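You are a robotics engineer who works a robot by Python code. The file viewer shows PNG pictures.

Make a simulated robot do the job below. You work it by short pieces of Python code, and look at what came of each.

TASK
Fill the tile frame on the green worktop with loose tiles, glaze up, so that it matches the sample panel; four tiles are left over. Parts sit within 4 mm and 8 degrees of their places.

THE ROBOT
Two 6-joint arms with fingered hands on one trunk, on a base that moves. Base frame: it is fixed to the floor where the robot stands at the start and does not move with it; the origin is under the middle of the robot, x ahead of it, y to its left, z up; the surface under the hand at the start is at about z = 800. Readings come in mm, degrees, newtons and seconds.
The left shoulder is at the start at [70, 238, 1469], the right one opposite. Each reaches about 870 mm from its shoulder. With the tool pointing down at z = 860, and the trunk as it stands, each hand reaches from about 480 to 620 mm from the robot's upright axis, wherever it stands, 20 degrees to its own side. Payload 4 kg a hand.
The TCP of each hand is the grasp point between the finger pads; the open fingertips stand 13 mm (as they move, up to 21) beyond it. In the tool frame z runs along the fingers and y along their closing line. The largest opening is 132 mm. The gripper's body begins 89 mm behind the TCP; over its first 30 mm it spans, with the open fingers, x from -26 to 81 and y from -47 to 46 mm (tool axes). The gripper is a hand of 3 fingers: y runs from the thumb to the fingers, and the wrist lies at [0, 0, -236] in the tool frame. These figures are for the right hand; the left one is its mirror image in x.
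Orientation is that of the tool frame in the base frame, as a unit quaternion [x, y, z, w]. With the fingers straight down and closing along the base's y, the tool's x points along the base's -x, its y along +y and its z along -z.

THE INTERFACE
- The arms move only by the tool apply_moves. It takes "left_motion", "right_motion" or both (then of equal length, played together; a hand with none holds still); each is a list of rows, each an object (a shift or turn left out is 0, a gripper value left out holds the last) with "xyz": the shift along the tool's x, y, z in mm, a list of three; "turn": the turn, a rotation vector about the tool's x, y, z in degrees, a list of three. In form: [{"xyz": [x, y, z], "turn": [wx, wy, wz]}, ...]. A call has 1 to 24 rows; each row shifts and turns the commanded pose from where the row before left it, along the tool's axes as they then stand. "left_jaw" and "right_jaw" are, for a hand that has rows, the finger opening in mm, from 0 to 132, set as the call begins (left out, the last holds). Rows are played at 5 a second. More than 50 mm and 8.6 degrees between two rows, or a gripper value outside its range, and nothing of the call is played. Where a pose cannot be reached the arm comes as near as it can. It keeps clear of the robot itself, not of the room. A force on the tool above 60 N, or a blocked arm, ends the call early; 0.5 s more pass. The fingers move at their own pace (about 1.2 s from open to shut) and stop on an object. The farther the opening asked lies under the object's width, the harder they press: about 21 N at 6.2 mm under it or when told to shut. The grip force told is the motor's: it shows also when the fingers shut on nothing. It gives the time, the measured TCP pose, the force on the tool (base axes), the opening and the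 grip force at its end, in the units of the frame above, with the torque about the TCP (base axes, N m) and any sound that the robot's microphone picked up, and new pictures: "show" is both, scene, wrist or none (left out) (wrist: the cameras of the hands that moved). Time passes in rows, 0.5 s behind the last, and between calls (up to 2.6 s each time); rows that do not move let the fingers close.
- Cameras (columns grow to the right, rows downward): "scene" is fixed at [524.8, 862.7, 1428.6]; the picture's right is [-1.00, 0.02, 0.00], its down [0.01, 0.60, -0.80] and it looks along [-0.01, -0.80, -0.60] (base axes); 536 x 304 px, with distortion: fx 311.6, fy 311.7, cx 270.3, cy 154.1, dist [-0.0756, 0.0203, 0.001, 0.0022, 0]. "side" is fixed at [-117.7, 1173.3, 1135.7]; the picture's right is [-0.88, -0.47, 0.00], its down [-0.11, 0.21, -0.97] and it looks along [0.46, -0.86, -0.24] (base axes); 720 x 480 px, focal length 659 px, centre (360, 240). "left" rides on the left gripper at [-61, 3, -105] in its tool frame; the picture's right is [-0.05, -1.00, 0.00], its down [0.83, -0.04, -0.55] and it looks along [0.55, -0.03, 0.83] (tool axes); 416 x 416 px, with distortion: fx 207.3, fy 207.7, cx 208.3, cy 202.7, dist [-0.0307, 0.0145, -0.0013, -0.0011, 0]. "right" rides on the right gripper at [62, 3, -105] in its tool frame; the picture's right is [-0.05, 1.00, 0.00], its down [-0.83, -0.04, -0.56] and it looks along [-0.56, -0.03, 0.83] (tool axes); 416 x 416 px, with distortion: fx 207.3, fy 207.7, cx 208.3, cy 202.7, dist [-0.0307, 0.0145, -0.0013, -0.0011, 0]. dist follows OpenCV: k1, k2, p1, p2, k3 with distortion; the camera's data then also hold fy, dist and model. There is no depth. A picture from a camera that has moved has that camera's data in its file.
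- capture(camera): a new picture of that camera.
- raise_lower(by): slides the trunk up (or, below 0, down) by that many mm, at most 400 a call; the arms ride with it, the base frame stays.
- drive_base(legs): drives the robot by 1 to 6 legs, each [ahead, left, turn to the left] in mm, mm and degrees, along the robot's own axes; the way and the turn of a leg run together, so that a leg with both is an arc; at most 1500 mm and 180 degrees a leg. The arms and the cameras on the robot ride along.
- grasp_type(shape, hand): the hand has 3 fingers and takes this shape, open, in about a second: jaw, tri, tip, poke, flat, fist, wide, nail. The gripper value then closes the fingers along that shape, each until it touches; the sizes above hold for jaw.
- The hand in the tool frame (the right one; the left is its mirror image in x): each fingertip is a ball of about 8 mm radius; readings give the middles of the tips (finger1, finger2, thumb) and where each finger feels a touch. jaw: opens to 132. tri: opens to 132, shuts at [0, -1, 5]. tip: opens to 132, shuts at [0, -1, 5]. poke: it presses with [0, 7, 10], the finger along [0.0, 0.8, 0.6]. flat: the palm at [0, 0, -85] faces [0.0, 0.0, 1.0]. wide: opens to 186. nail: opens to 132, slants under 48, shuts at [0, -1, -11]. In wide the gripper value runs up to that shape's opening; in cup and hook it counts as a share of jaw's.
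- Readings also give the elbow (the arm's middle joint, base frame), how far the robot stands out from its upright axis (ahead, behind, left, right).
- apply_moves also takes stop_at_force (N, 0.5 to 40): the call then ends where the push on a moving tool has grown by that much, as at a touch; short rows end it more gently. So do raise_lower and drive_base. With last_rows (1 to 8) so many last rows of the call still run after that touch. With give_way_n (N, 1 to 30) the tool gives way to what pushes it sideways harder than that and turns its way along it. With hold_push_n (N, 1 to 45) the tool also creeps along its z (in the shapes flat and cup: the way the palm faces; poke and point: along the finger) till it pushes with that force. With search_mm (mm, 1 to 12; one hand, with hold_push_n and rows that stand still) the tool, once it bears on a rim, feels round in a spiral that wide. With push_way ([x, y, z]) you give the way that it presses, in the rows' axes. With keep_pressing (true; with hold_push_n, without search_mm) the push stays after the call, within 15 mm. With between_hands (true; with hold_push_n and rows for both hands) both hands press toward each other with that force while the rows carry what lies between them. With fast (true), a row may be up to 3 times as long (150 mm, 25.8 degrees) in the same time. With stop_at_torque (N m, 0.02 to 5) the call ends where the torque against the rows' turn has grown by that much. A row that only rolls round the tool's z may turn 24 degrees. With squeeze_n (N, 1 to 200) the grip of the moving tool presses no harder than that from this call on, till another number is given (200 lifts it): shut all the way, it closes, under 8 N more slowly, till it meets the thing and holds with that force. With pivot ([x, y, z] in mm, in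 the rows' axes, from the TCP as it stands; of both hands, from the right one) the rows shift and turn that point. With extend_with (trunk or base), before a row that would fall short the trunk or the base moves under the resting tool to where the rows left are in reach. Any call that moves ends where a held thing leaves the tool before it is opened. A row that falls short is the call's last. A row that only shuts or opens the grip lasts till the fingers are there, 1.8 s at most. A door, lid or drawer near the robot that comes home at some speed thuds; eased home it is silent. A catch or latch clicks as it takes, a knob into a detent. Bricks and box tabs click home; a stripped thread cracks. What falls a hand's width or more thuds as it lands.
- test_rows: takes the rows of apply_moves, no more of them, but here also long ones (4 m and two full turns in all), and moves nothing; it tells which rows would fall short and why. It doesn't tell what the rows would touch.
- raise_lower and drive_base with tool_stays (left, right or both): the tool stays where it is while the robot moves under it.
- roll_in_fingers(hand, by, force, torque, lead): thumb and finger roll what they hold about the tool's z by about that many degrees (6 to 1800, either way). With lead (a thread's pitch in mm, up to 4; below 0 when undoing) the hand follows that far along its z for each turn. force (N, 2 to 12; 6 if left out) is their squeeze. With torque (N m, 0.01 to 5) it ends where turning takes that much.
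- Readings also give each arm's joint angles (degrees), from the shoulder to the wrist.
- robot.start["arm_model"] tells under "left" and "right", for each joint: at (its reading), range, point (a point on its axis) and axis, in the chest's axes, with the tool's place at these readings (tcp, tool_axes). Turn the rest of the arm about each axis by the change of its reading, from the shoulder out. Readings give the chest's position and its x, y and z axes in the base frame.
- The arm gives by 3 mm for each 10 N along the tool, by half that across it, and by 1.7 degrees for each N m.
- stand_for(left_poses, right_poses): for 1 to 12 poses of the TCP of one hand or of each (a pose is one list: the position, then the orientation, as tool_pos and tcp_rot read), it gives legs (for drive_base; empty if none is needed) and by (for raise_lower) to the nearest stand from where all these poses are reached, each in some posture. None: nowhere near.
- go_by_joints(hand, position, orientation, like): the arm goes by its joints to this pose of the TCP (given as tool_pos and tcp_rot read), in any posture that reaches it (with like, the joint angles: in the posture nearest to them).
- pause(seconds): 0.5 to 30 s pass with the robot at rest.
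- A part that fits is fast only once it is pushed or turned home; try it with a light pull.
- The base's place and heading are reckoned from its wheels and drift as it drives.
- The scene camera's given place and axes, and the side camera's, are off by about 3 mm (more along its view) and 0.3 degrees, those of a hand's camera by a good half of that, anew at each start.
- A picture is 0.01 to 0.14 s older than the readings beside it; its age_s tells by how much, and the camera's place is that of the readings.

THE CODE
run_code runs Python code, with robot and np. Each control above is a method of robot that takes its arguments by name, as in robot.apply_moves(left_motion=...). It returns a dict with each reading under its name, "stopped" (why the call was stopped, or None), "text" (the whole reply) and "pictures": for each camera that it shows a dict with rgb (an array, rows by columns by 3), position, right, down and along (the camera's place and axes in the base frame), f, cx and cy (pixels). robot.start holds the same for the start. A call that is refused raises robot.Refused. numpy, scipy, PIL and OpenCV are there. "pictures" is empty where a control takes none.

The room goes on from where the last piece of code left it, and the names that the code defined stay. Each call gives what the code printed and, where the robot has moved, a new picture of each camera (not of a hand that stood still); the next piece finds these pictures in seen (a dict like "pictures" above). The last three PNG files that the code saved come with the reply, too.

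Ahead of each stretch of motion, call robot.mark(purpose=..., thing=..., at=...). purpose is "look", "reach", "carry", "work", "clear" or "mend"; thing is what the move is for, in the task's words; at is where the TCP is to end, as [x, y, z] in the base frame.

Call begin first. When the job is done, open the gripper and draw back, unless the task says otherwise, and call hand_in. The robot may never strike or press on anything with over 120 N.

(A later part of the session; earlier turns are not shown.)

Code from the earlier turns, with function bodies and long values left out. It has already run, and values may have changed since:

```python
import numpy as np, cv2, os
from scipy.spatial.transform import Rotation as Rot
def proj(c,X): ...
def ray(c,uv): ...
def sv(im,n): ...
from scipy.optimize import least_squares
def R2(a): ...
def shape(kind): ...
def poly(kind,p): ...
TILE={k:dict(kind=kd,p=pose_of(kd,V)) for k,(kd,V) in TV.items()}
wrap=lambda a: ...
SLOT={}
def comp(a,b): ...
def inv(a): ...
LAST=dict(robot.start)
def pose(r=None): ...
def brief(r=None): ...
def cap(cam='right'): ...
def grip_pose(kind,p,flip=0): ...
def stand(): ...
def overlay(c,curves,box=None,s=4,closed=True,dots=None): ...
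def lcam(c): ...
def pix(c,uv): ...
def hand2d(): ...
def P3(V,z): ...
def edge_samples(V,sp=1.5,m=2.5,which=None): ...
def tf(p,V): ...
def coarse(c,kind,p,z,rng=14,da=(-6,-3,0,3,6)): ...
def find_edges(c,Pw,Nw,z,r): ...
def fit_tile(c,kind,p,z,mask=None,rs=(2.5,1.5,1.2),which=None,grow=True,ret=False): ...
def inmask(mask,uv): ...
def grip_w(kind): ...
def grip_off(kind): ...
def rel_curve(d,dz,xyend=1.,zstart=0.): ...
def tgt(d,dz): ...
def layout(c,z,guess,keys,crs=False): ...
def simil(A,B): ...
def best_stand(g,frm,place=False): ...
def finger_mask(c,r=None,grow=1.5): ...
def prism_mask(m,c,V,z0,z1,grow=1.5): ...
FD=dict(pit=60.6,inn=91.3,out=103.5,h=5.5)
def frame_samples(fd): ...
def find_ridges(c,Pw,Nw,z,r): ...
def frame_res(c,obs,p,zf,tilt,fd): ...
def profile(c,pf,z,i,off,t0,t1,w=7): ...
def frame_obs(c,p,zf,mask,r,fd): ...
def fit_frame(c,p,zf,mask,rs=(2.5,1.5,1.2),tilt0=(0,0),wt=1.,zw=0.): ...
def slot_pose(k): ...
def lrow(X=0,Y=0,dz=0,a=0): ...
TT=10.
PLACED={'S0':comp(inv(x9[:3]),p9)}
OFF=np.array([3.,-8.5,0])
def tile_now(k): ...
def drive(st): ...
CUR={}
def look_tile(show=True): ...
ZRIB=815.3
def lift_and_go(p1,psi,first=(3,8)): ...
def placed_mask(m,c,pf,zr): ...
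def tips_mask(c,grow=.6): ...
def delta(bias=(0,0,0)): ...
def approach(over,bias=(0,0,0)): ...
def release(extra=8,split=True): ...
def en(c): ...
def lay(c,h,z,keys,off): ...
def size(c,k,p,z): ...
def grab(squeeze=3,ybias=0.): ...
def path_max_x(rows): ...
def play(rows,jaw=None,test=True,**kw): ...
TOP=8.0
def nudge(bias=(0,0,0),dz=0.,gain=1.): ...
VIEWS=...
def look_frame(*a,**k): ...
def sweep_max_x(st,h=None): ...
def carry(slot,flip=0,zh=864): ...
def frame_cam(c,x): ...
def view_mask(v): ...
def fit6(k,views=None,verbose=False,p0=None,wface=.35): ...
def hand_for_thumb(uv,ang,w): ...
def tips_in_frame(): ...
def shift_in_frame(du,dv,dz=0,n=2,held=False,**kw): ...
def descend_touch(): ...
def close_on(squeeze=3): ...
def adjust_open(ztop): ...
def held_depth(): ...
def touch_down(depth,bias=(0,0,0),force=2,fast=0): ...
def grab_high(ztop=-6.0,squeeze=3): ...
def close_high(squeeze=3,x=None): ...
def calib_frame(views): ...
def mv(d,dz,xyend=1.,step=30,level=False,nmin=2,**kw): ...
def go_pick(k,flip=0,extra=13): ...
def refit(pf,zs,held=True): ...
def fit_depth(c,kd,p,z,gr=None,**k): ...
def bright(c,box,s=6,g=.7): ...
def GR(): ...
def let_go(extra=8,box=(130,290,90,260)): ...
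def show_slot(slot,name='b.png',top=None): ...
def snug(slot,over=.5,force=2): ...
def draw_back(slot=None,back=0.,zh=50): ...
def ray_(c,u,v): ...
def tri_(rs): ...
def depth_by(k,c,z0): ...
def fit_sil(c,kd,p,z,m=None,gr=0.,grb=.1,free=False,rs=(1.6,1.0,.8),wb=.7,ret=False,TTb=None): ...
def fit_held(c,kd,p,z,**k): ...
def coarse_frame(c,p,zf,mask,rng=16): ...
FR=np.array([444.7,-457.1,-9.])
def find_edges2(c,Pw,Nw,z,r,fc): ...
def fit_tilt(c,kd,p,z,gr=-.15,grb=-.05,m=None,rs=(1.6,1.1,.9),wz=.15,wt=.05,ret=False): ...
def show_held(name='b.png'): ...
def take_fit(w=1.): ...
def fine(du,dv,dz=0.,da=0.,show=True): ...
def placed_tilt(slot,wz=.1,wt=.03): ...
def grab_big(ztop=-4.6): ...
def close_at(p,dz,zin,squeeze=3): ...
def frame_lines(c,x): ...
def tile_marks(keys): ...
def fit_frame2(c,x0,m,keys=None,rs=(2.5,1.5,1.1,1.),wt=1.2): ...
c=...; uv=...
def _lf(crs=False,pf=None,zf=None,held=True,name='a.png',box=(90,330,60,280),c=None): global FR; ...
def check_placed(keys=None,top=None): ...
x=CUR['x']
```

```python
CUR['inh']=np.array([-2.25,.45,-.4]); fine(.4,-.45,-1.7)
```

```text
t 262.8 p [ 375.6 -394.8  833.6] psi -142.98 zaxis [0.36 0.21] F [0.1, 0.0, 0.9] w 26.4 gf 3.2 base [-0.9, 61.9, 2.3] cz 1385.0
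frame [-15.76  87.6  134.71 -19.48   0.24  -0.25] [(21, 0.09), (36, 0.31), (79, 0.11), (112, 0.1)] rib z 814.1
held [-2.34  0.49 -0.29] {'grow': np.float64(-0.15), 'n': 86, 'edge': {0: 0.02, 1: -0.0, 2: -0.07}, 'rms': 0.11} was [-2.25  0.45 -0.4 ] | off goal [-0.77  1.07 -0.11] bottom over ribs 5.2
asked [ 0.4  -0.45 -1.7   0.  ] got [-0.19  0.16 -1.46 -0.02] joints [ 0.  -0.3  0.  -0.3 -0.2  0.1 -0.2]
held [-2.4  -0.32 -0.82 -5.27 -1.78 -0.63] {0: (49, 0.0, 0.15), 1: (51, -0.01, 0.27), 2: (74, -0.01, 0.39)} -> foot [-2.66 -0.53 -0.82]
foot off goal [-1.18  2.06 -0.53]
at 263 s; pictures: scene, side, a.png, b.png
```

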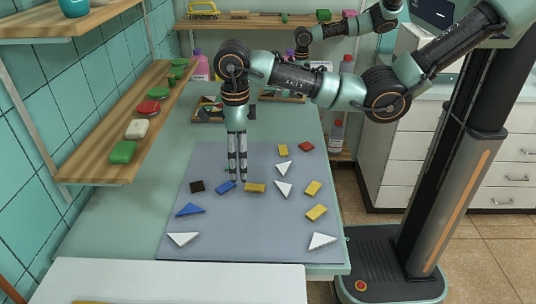

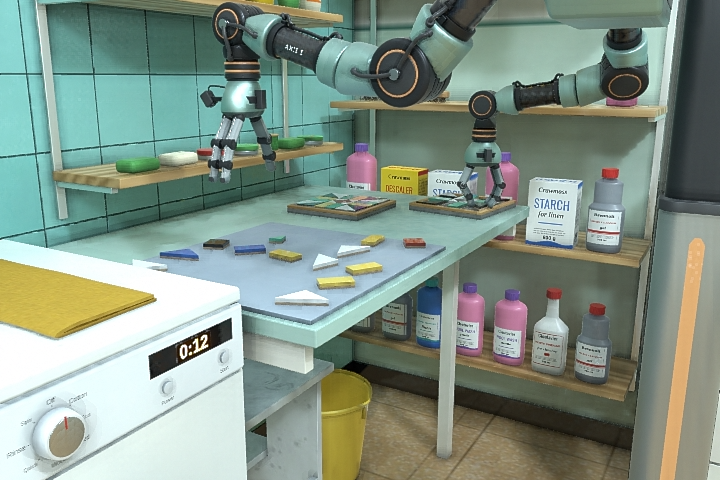

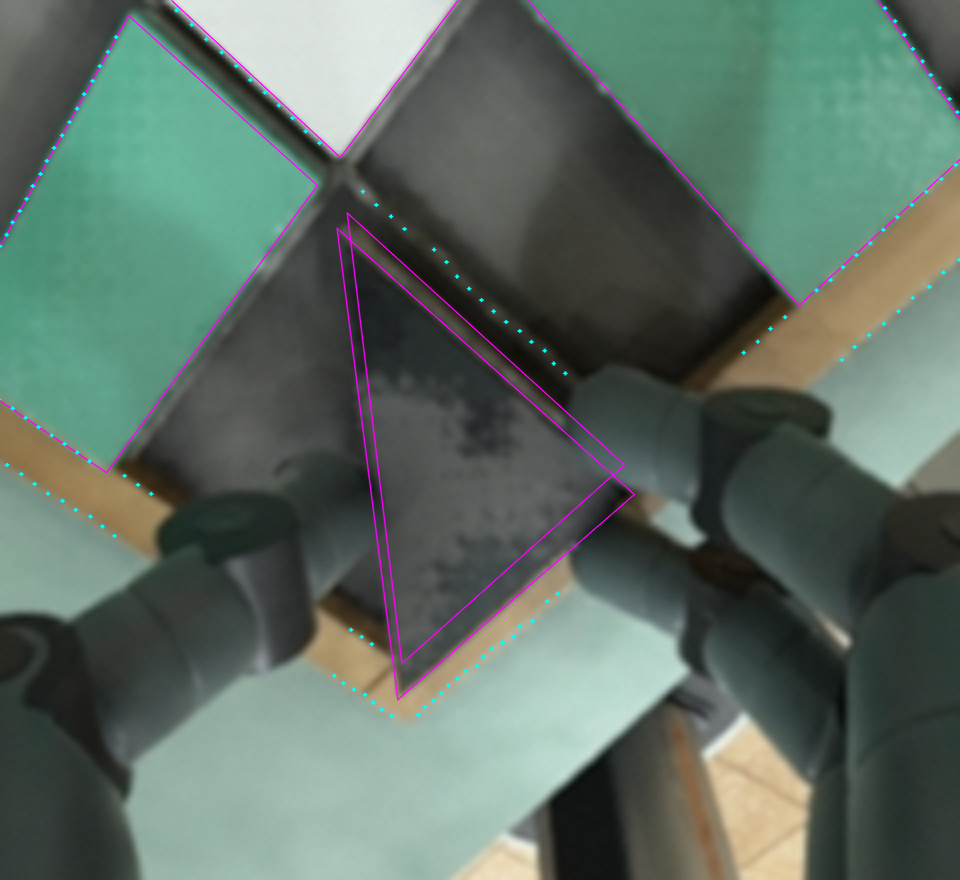

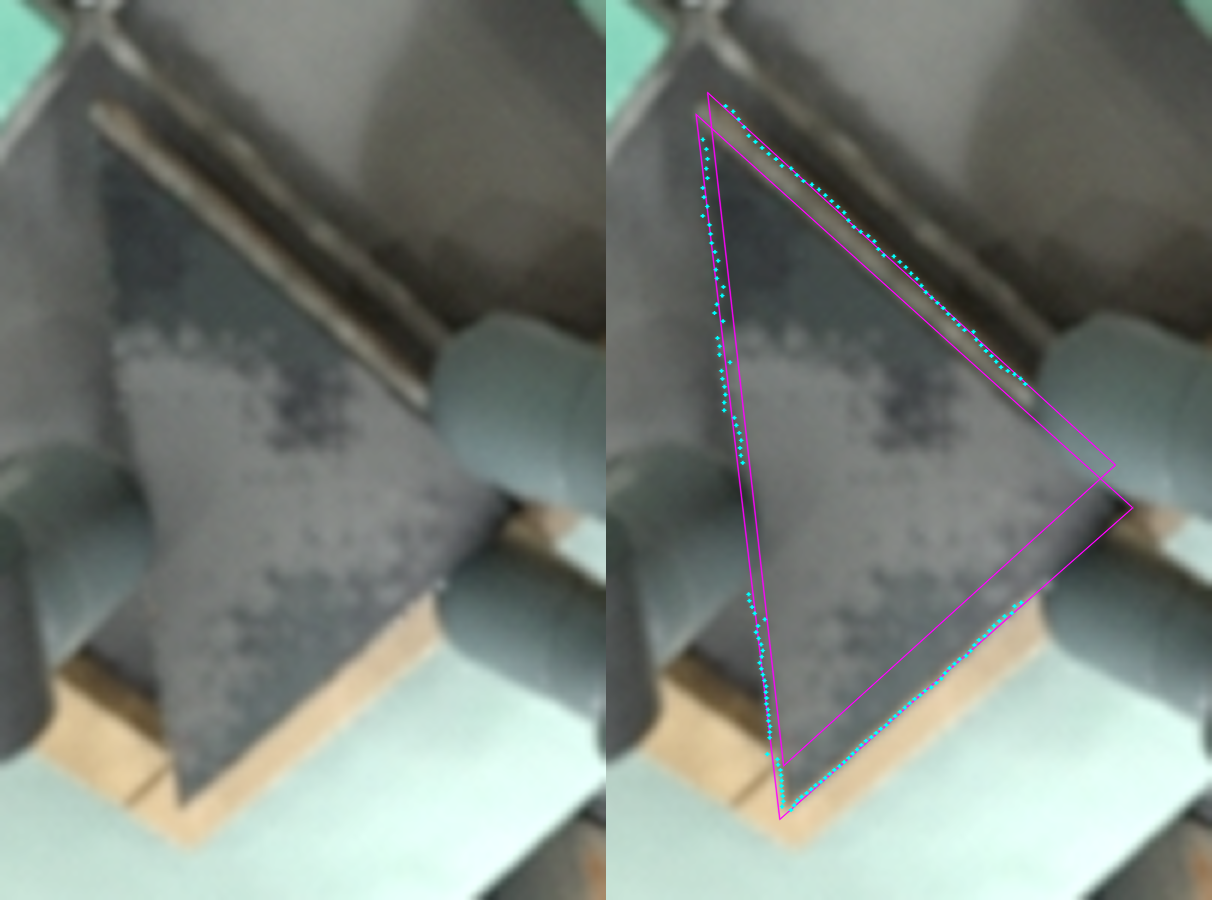

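```python
CUR['inh_top']=CUR['inh'].copy(); fine(.85,-1.0,-.2)
```

```text
t 263.4 p [ 377.4 -394.8  832.9] psi -143.23 zaxis [0.15 0.31] F [-0.6, 0.1, 0.8] w 26.4 gf 3.2 base [-0.9, 61.9, 2.3] cz 1385.0
frame [-15.25  86.16 134.74 -19.08   0.18  -0.21] [(19, 0.09), (36, 0.3), (80, 0.1), (97, 0.1)] rib z 813.8
held [-2.57  0.64 -0.42] {'grow': np.float64(-0.16), 'n': 86, 'edge': {0: 0.01, 1: -0.05, 2: -0.15}, 'rms': 0.19} was [-2.25  0.45 -0.4 ] | off goal [ 0.63  0.46 -0.14] bottom over ribs 4.8
asked [ 0.85 -1.   -0.2   0.  ] got [ 1.4  -0.61 -0.4  -0.03] joints [ 0.4 -0.1  0.  -0.4  0.  -0.1 -0.3]
held [-2.4   0.39 -1.36 -4.35 -3.75 -0.07] {0: (49, -0.01, 0.16), 1: (50, 0.0, 0.23), 2: (60, -0.01, 0.33)} -> foot [-3.    0.27 -1.36]
foot off goal [ 1.04  1.12 -1.1 ]
at 263 s; pictures: scene, side, a.png, b.png
```

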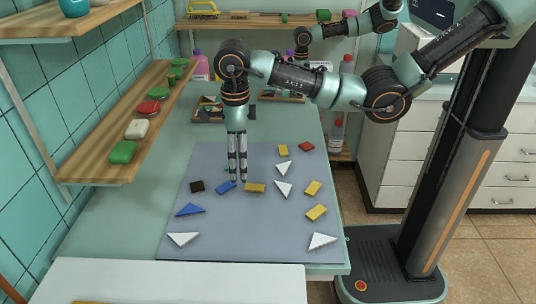

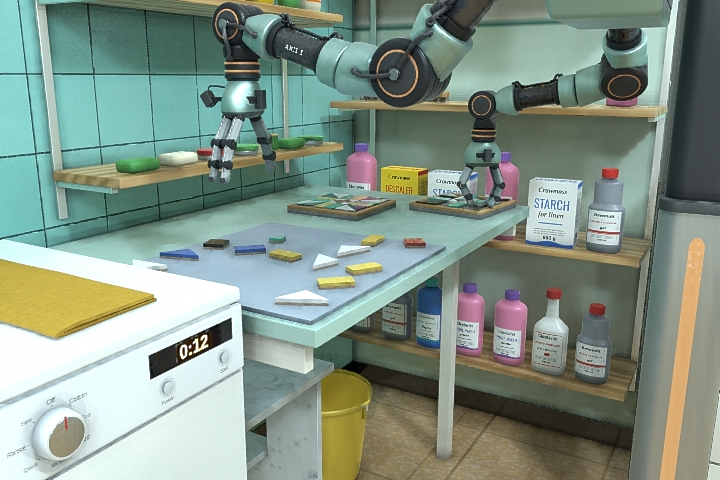

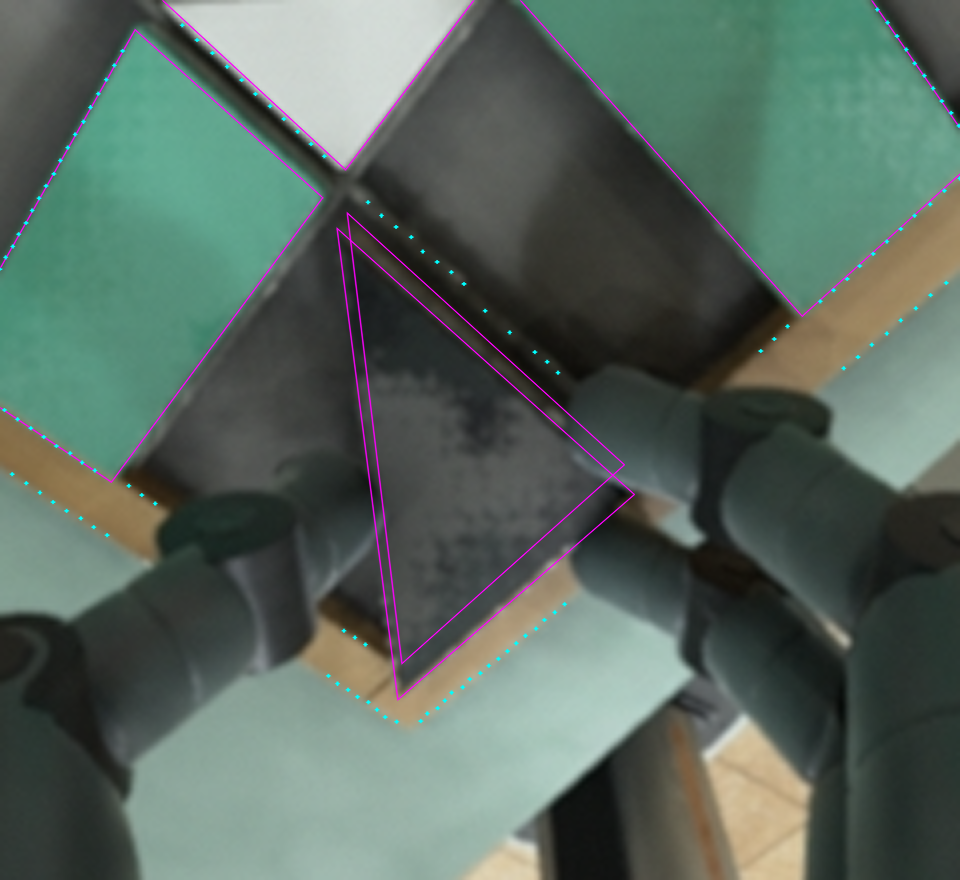

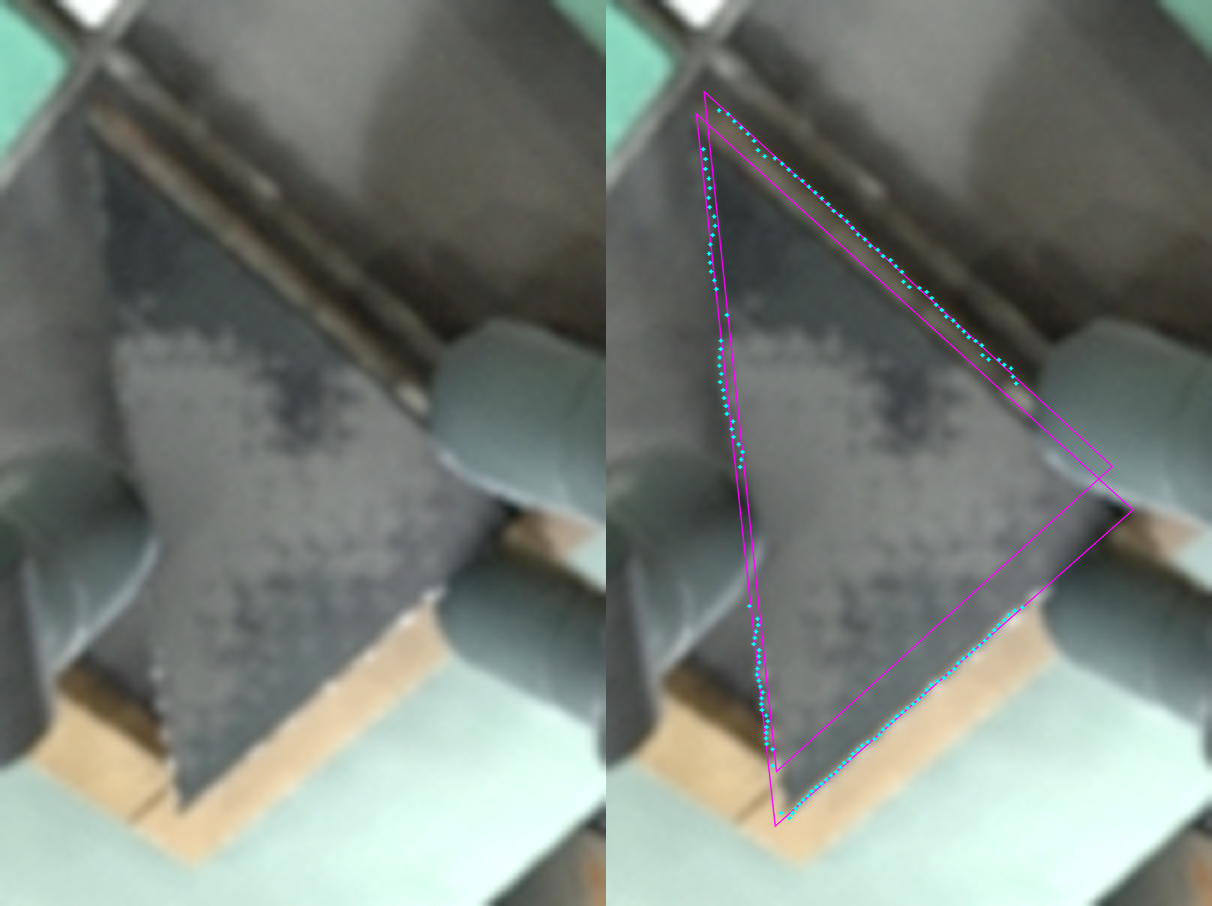

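```python
let_go(8)
```

```text
t 264.4 p [ 377.6 -394.7  832.5] psi -143.23 zaxis [0.26 0.26] F [1.0, 0.5, 0.7] w 34.2 gf 0.2 base [-0.9, 61.9, 2.3] cz 1385.0
[[12.8, 26.7, 6.2], [-11.9, 25.8, 6.1], [0.1, -27.3, 5.2]] [None, [-9.3, 24.7, 14.7], None]
frame [-15.12  86.01 134.73 -19.05   0.02  -0.37] [(1, 0.29), (36, 0.3), (81, 0.1), (114, 0.12)] rib z 813.5
before [ -70.04   51.09 -135.14]
K1 [ -69.28   49.97 -134.24] off [ 1.39 -0.66  0.76] {'grow': np.float64(0.52), 'n': 100, 'edge': {0: 0.01, 1: 0.01, 2: 0.03}, 'rms': 0.12}
[array([-81.4,  21.8,  12.8]), array([-98.4,  39.8,  12.9]), array([-52.5,  69.1,  13.8])]
at 264 s; pictures: scene, right, side, a.png, b.png
```

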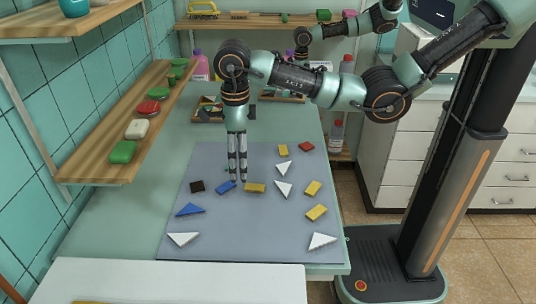

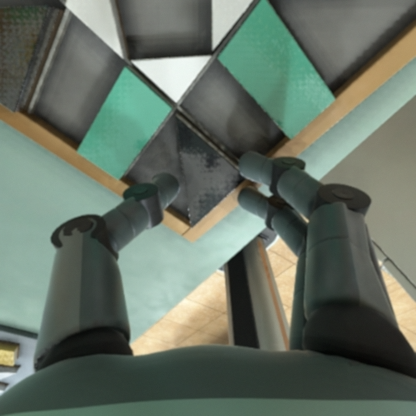

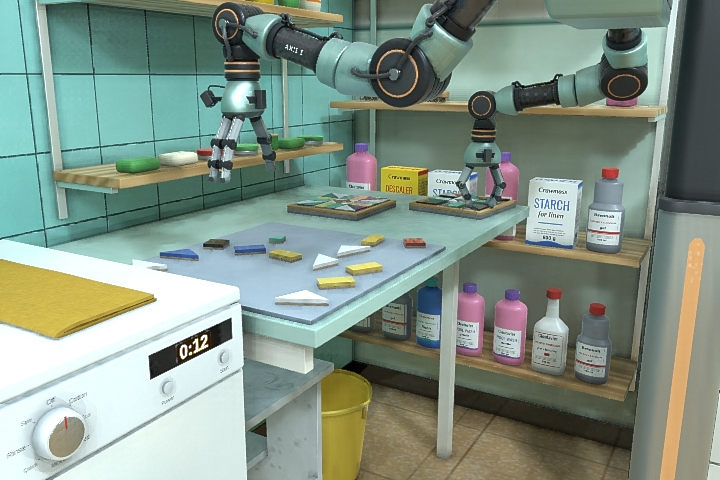

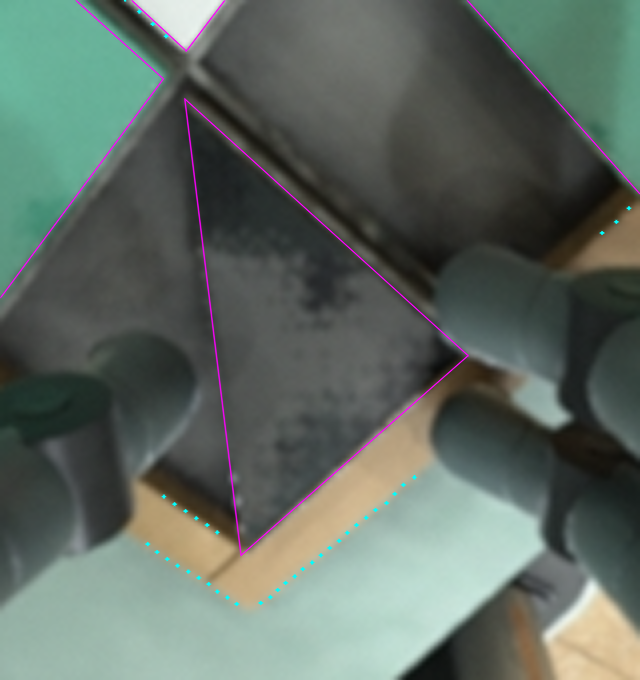

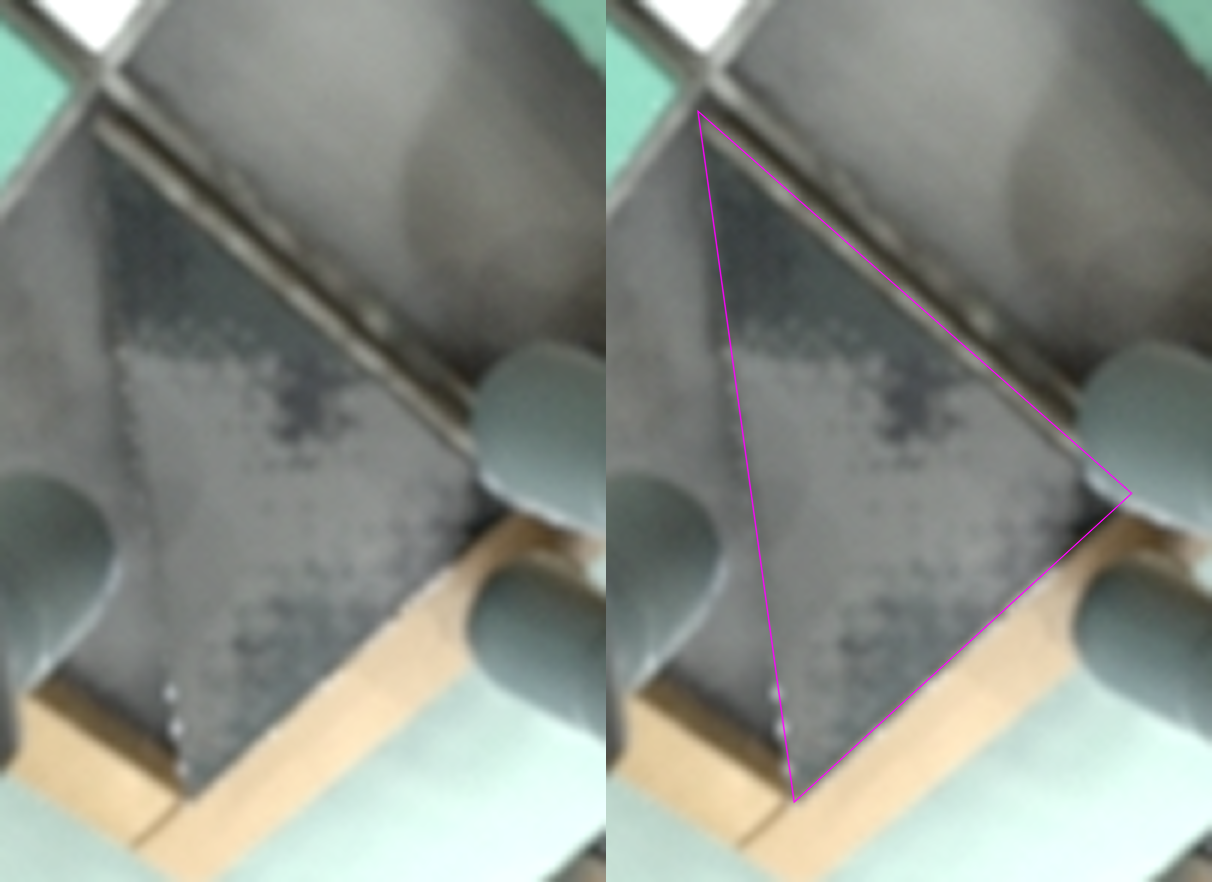

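```python
PLACED['K1']=np.array([-70.0,51.15,-135.1]); snug('K1',over=.3,force=4)
```

```text
free 6.3 gap 2.0
t 265.5 p [ 372.1 -400.   834.8] psi -143.13 zaxis [0.15 0.31] F [0.8, 0.5, 2.6] w 33.3 gf 0.1 base [-0.9, 61.9, 2.3] cz 1385.0
[None, [-7.8, 25.5, 15.5], [-0.2, -22.6, 12.4]]
frame [-22.61  86.18 134.75 -19.57   0.15  -0.3 ] [(3, 0.03), (36, 0.35), (83, 0.1), (129, 0.11)] rib z 815.2
K1 [ -70.55   50.74 -134.83] off [0.12 0.11 0.17] {'grow': np.float64(-0.02), 'n': 102, 'edge': {0: -0.0, 1: -0.02, 2: -0.0}, 'rms': 0.11}
at 266 s; pictures: scene, right, side, a.png, b.png
```

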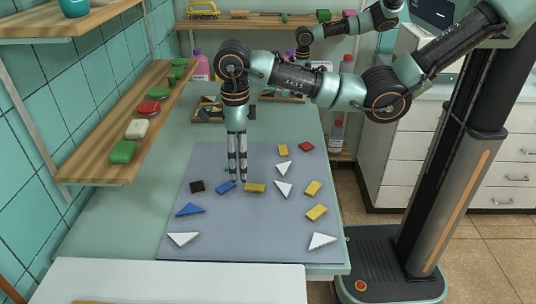

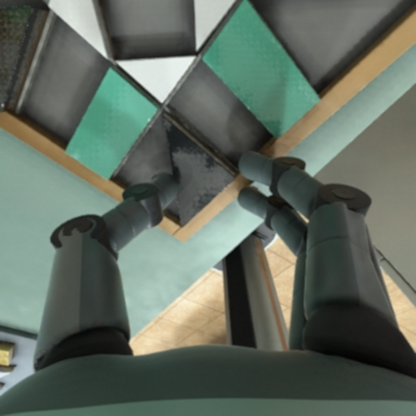

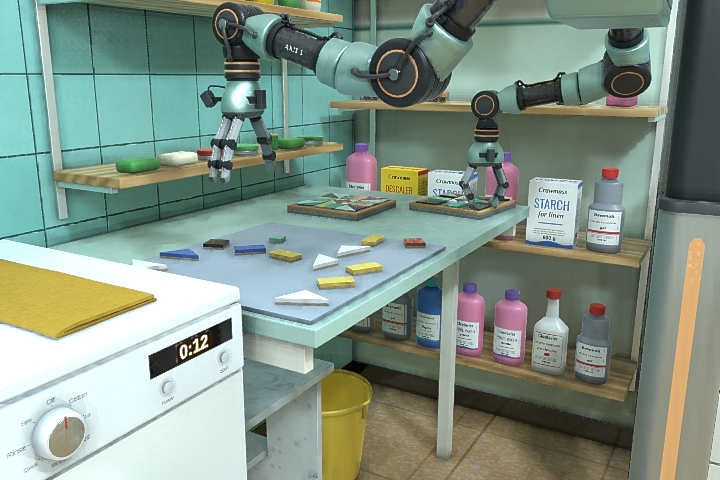

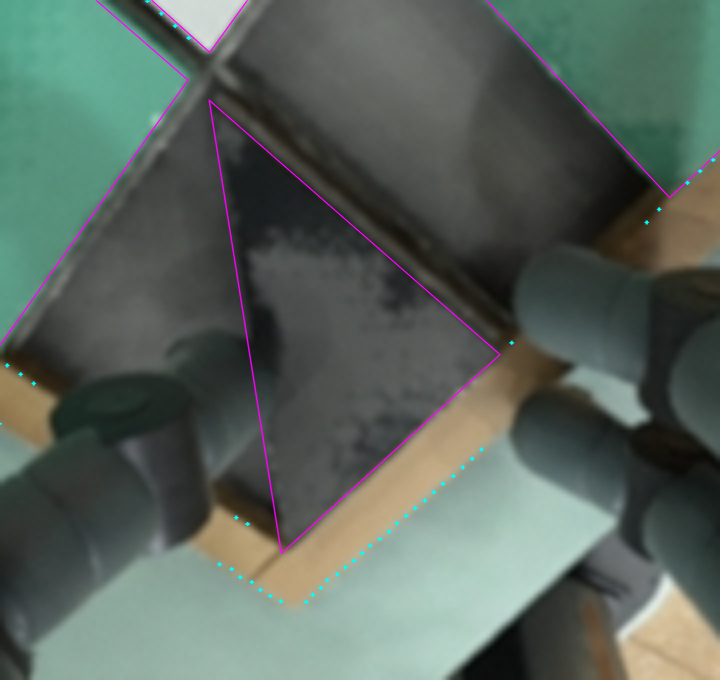

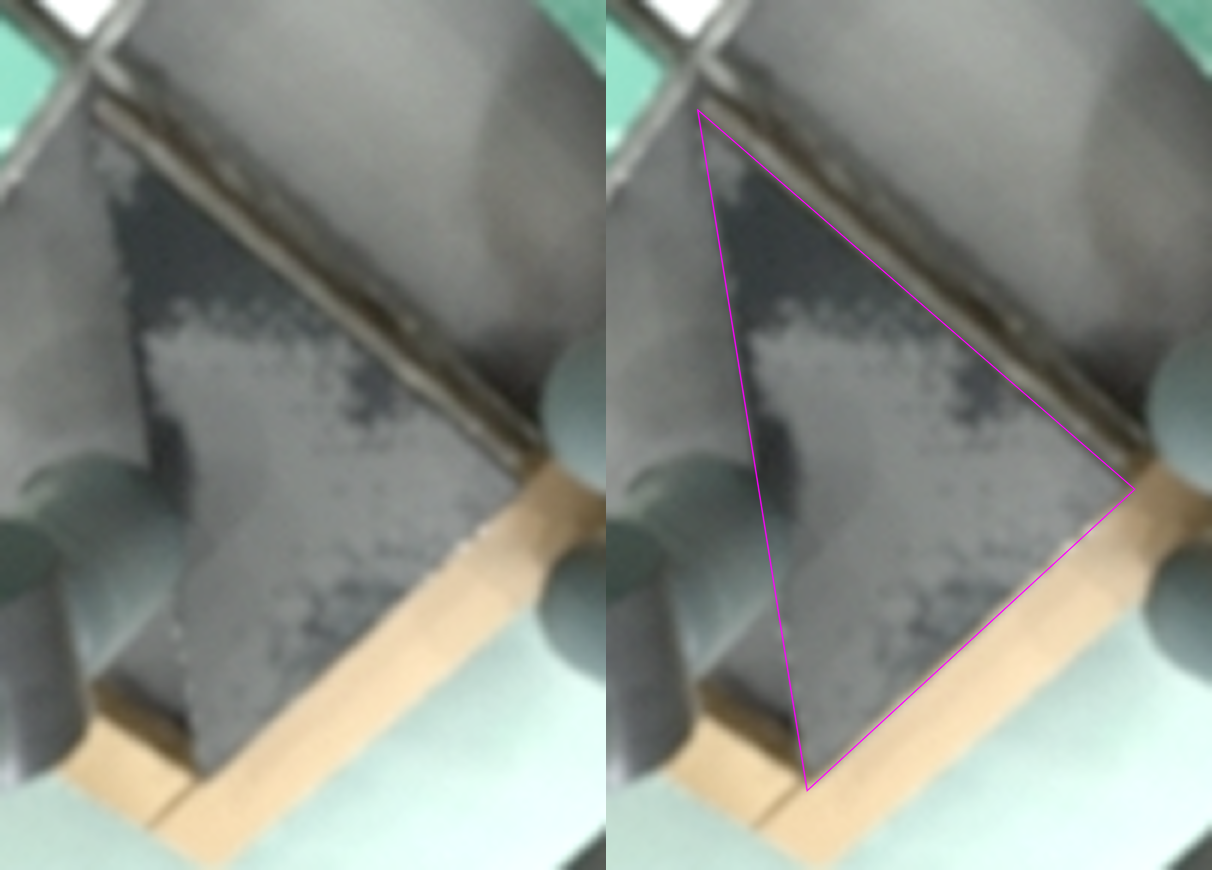

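```python
draw_back(back=-1.5)
for i in range(4): SLOT[f'W{i}']=('big',np.r_[R2(90*i)@np.array([70.1,50.9]),wrap(-45+90*i)])
print(best_stand(grip_pose('big',tile_now('w3')),stand()), best_stand(grip_pose('big',tile_now('w2')),stand()), best_stand(grip_pose('big',tile_now('w4')),stand()))
```

```text
t 266.8 p [ 364.  -390.5  864.2] psi -143.13 zaxis [0.15 0.31] F [-0.4, 0.1, -0.3] w 35.3 gf 0.0 base [-0.9, 61.9, 2.3] cz 1384.9
frame [-23.6   97.59 134.73 -48.98  -0.04  -0.42] [(24, 0.2), (110, 0.1), (122, 0.19)] rib z 815.2
K1 [ -70.89   50.07 -134.97] off [-0.22 -0.56  0.03] {'grow': np.float64(-0.16), 'n': 94, 'edge': {0: 0.01, 1: -0.01, 2: -0.01}, 'rms': 0.1}
K1 pose [ -71.4    48.22 -137.37] dz 4.6 tilt [21.4  6.1] grow 0.07 corners [(-89, 86, 2.0), (-91, 30, -4.9), (-35, 28, 16.8)] views 2
[  0.2 180.   58. ] [ 0.2 60.8 54. ] [ 50. 240.  50.]
at 267 s; pictures: scene, right, side, a.png, b.png
```

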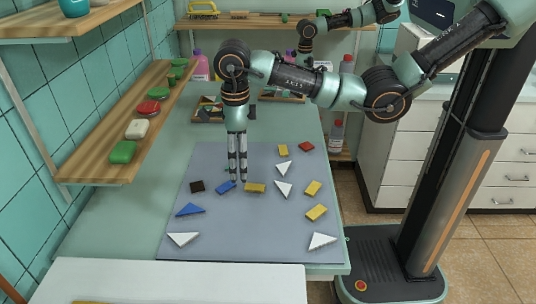

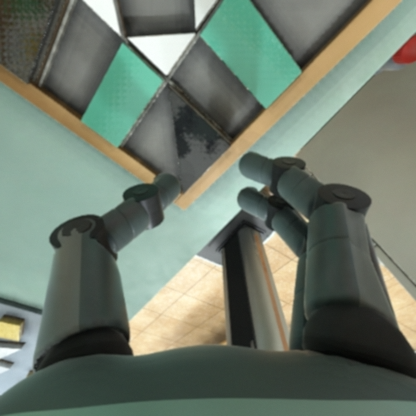

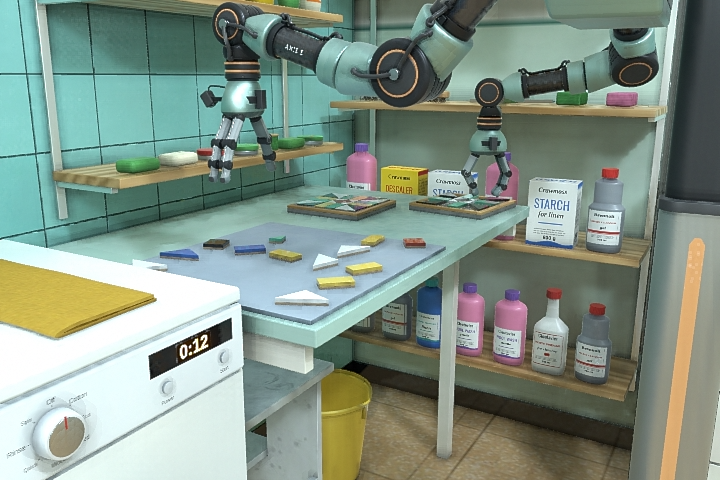

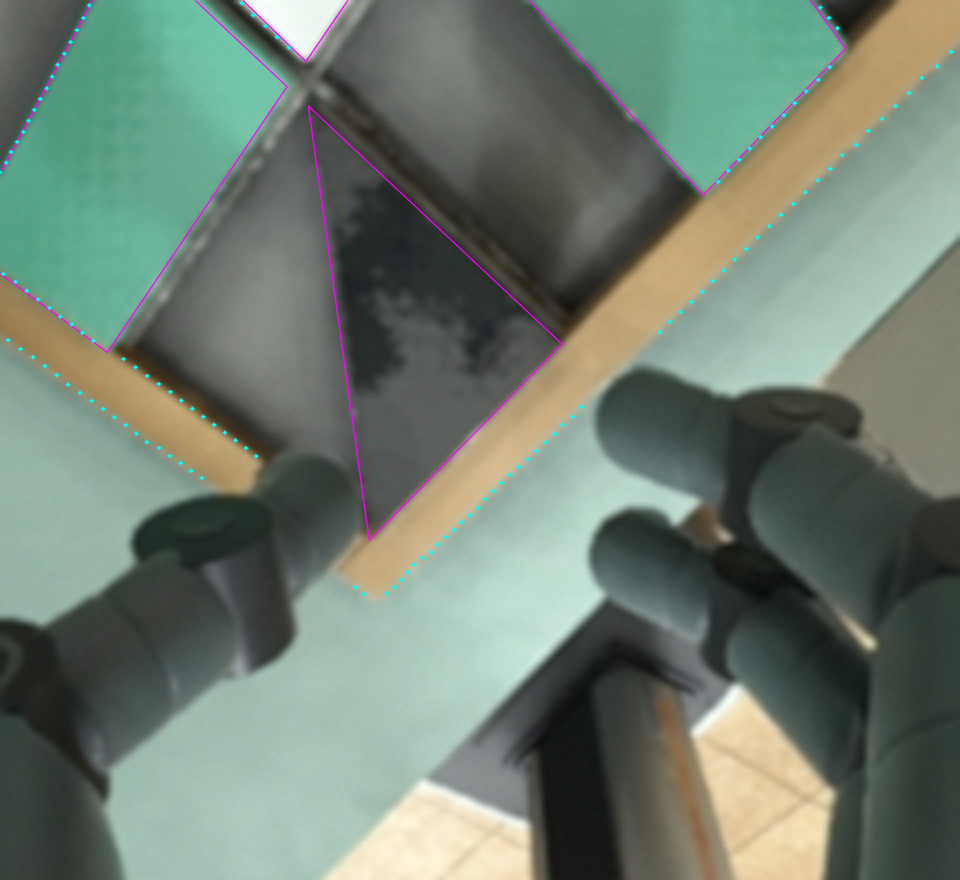

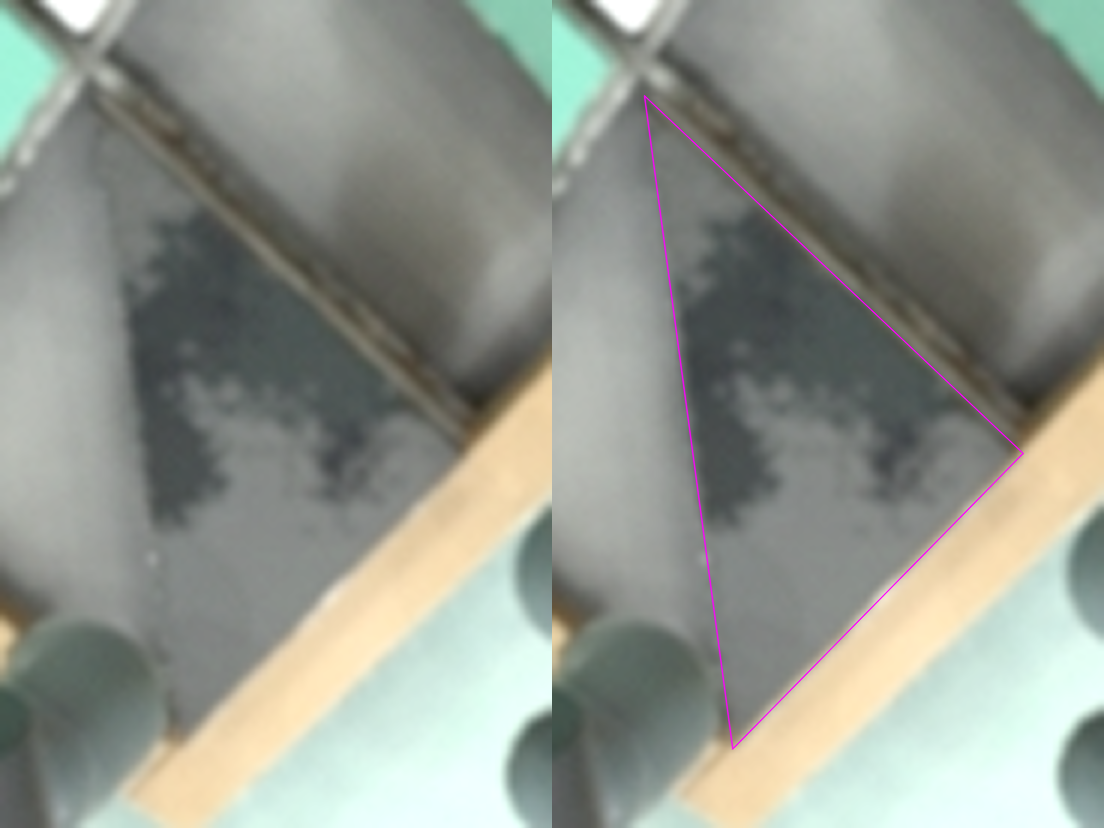

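```python
PLACED['K1']=np.array([-70.75,50.35,-134.9]); go_pick('w3',0)
```

```text
stand [  0.2 180.   58. ] grip [393.8 391.2 -64.8]
t 272.8 p [379.8 391.1 862. ] psi -64.93 zaxis [0.11 0.02] F [0.1, -0.4, -0.3] w 45.2 gf 0.1 base [-1.1, 181.2, 56.5] cz 1384.7
hover miss [-3.1  5.1 -1. ]
tile [14.35  8.23 -1.89] expected [ 3.6 12.7  0.2] {'grow': np.float64(0.28), 'n': 106, 'edge': {0: -0.01, 1: 0.01, 2: 0.0}, 'rms': 0.01}
at 273 s; pictures: scene, right, left, side, a.png
```

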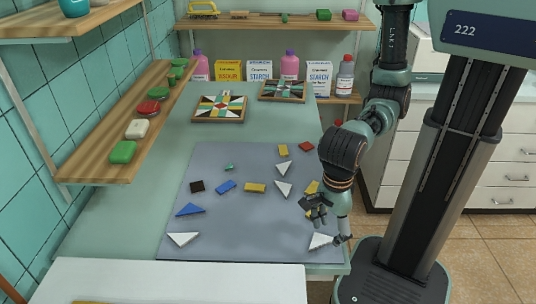

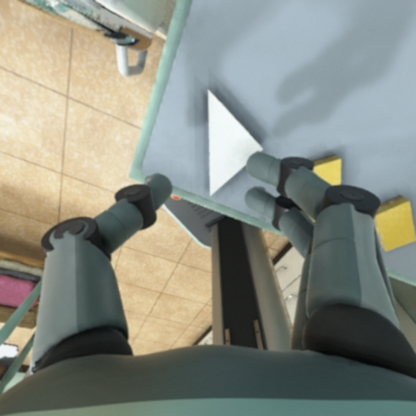

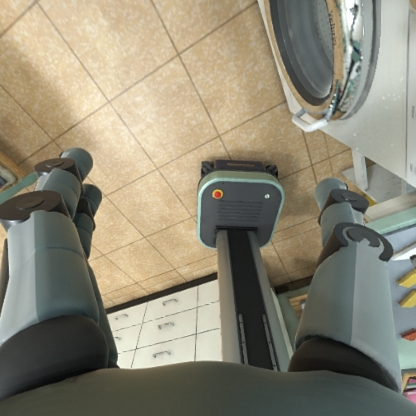

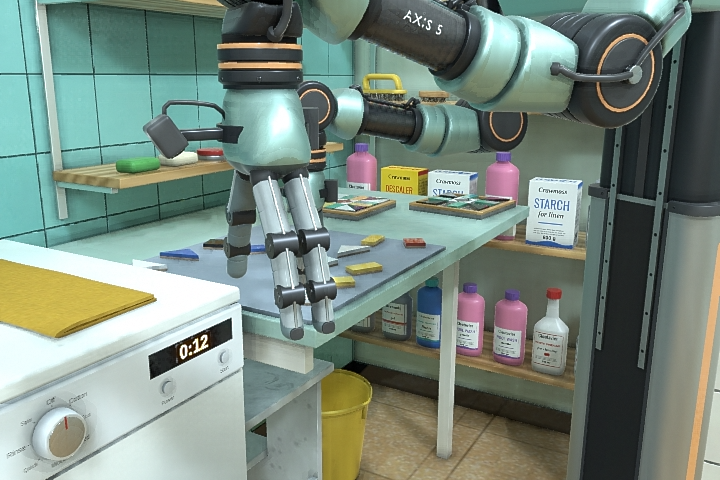

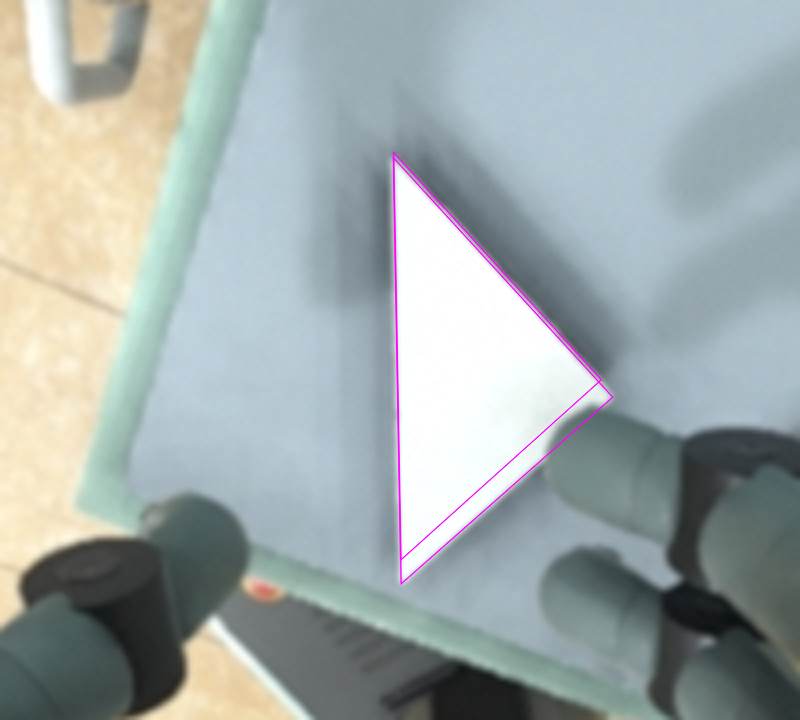

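```python
def GRS(): return -.15 if CUR['k'][0]=='k' else .25
def grab_big(ztop=-4.6):
    k,kd=CUR['k'],CUR['kd']; c=CUR['c_hover']; pl=CUR['pl']; zh=CUR['z']
    d=grip_pose(kd,comp(pl,(0,-.3,0))); w=comp(hand2d(),pl); OFF[:2]=w[:2]-TILE[k]['p'][:2]
    mv(d,zh-ztop,xyend=.7,step=12); brief(); print(LAST.get('right_touch'))
    c=lcam(cap()); m=finger_mask(c,grow=.5); p=coarse(c,kd,comp(inv(d),pl),ztop,rng=4,da=(0,)); x,info=fit_depth(c,kd,p,ztop,gr=.25,m=m,rs=(2.5,1.5,1)); print('open',x.round(2),info); CUR.update(c_open=c,x_open=x)
    b=(150,280,100,250); sv(np.hstack([overlay(c,[],b,5),overlay(c,[proj(c,P3(poly(kd,x[:3]),zz)) for zz in (x[3],x[3]-TT)],b,5)]),'c.png')
grab_big(-4.8); depth_by('y4',CUR['c_open'],-4.5)
```

```text
t 274.1 p [396.8 374.8 823.3] psi -66.57 zaxis [-0.22 -0.05] F [0.6, -0.3, -0.3] w 45.2 gf 0.1 base [-1.1, 181.2, 56.5] cz 1384.7
None
open [-6.18 -0.78 -0.26 -6.69] {0: (53, 0.0), 1: (53, 0.0), 2: (76, -0.01)}
y4 [ 89.05 -46.67  23.48  -4.5 ] {}
at 274 s; pictures: scene, right, side, c.png
```

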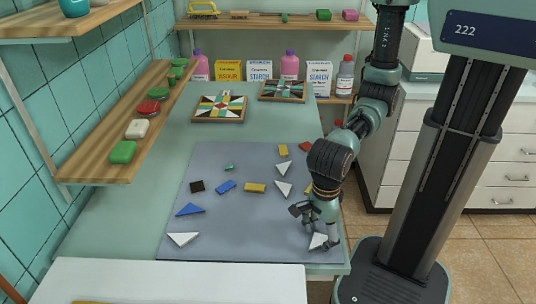

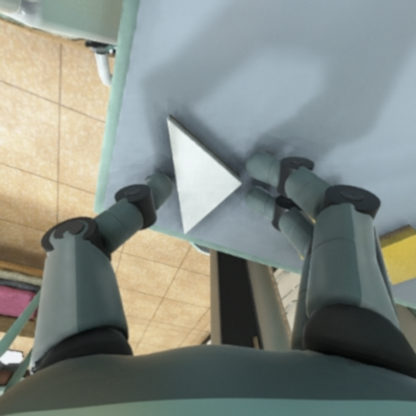

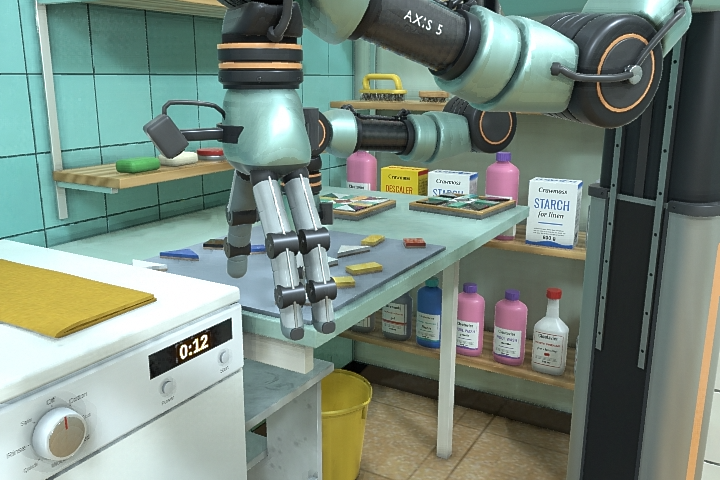

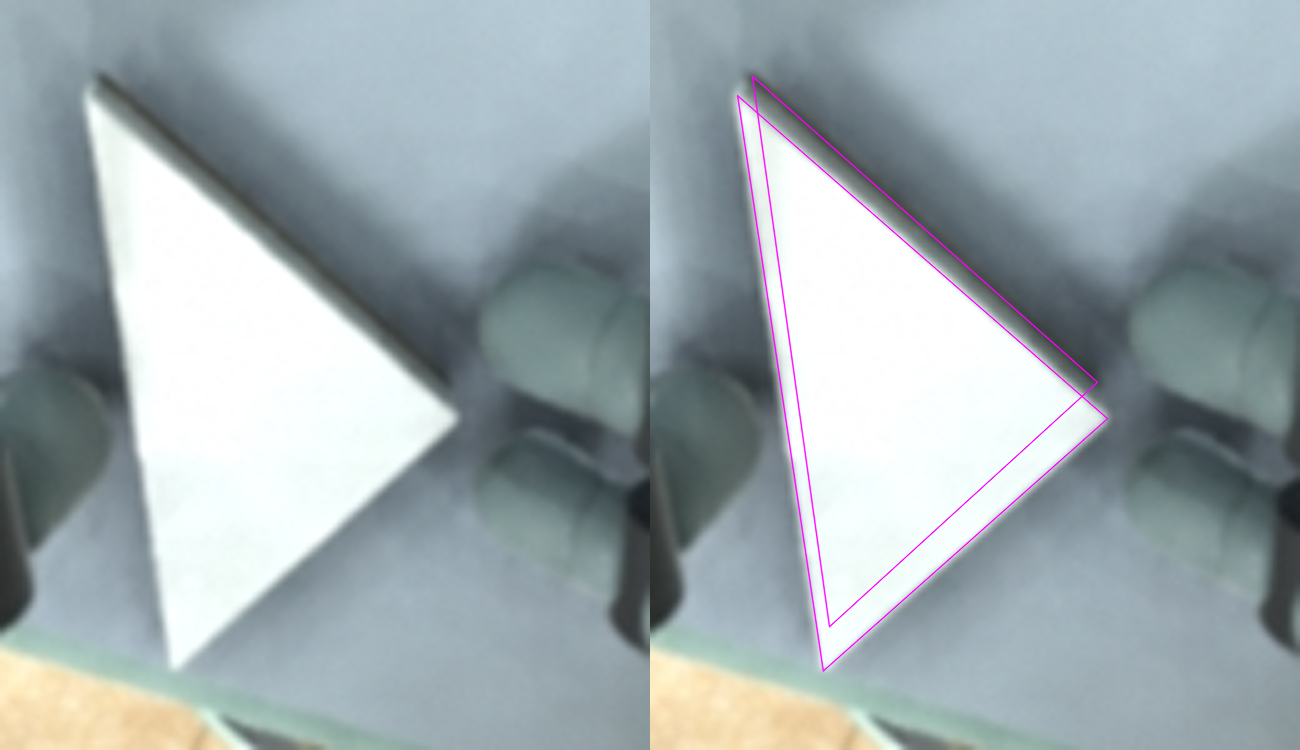

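```python
c=CUR['c_open']; m=finger_mask(c,grow=.5)
for z in (-4,-5,-6): print(z,fit_sil(c,'big',(-6,0.5+.6*(z+5),-.26),z,m=m,gr=.22,grb=0,free=True,rs=(.8,.6,.6)))
def profile(c,kd,p,z,e,lo=-3,hi=4.6):
    P,N,I=edge_samples(shape(kd),1,8); i=I==e; Pw=tf(p,P[i]); Nw=N[i]@R2(p[2]).T; ok=~inmask(finger_mask(c,grow=1),proj(c,P3(Pw,z))); s=np.arange(lo,hi,.25)
    col=pix(c,proj(c,P3(Pw[ok][:,None]+s[None,:,None]*Nw[ok][:,None],z))).mean(0); ob=(((c['position'][:2]-Pw[ok])*Nw[ok]).sum(1)/(c['position'][2]-z+TT)).mean()
    print('edge',e,'bottom expected at',round(ob*TT,2)); print(np.c_[s,col].round(1).T)
np.set_printoptions(linewidth=250,suppress=True); profile(c,'big',np.array([-5.9,.5,-.26]),-5,1)
```

```text
-4 (array([-5.89739525,  0.53862931, -0.25390146, -5.15405078]), {0: (66, 0.0, 0.06), 1: (60, -0.01, 0.11), 2: (95, 0.0, 0.06)})
-5 (array([-5.89877732,  0.53331041, -0.25107505, -5.15623199]), {0: (66, -0.0, 0.06), 1: (55, 0.06, 0.11), 2: (95, -0.0, 0.06)})
-6 (array([-5.91425061,  0.459112  , -0.26660579, -5.24303117]), {0: (66, 0.0, 0.06), 1: (39, 0.02, 0.11), 2: (95, 0.0, 0.06)})
edge 1 bottom expected at 2.51
[[ -3.   -2.8  -2.5  -2.2  -2.   -1.8  -1.5  -1.2  -1.   -0.8  -0.5  -0.2   0.    0.2   0.5   0.8   1.    1.2   1.5   1.8   2.    2.2   2.5   2.8   3.    3.2   3.5   3.8   4.    4.2   4.5]
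 [253.2 253.2 253.2 253.1 252.7 252.7 252.8 250.3 240.5 221.4 196.  168.8 144.1 125.4 113.5 106.1  99.7  91.7  82.2  73.7  69.5  69.9  73.   76.3  78.5  79.4  79.9  80.7  81.8  83.2  85. ]
 [254.7 254.7 254.8 254.9 254.9 254.8 255.1 254.2 247.2 230.6 206.4 179.9 155.7 137.  124.4 116.  108.3  99.   88.3  79.2  74.8  75.7  79.7  84.1  87.3  89.   90.   91.2  92.8  94.5  96.4]
 [254.7 254.6 254.6 254.7 254.7 254.8 255.1 253.7 246.  228.9 204.8 178.4 154.2 135.5 123.  114.3 106.   96.   85.1  76.2  72.7  74.9  80.6  86.7  91.4  94.3  96.2  98.   99.8 101.7 103.8]]
at 274 s; pictures: none, as the robot has not moved
```

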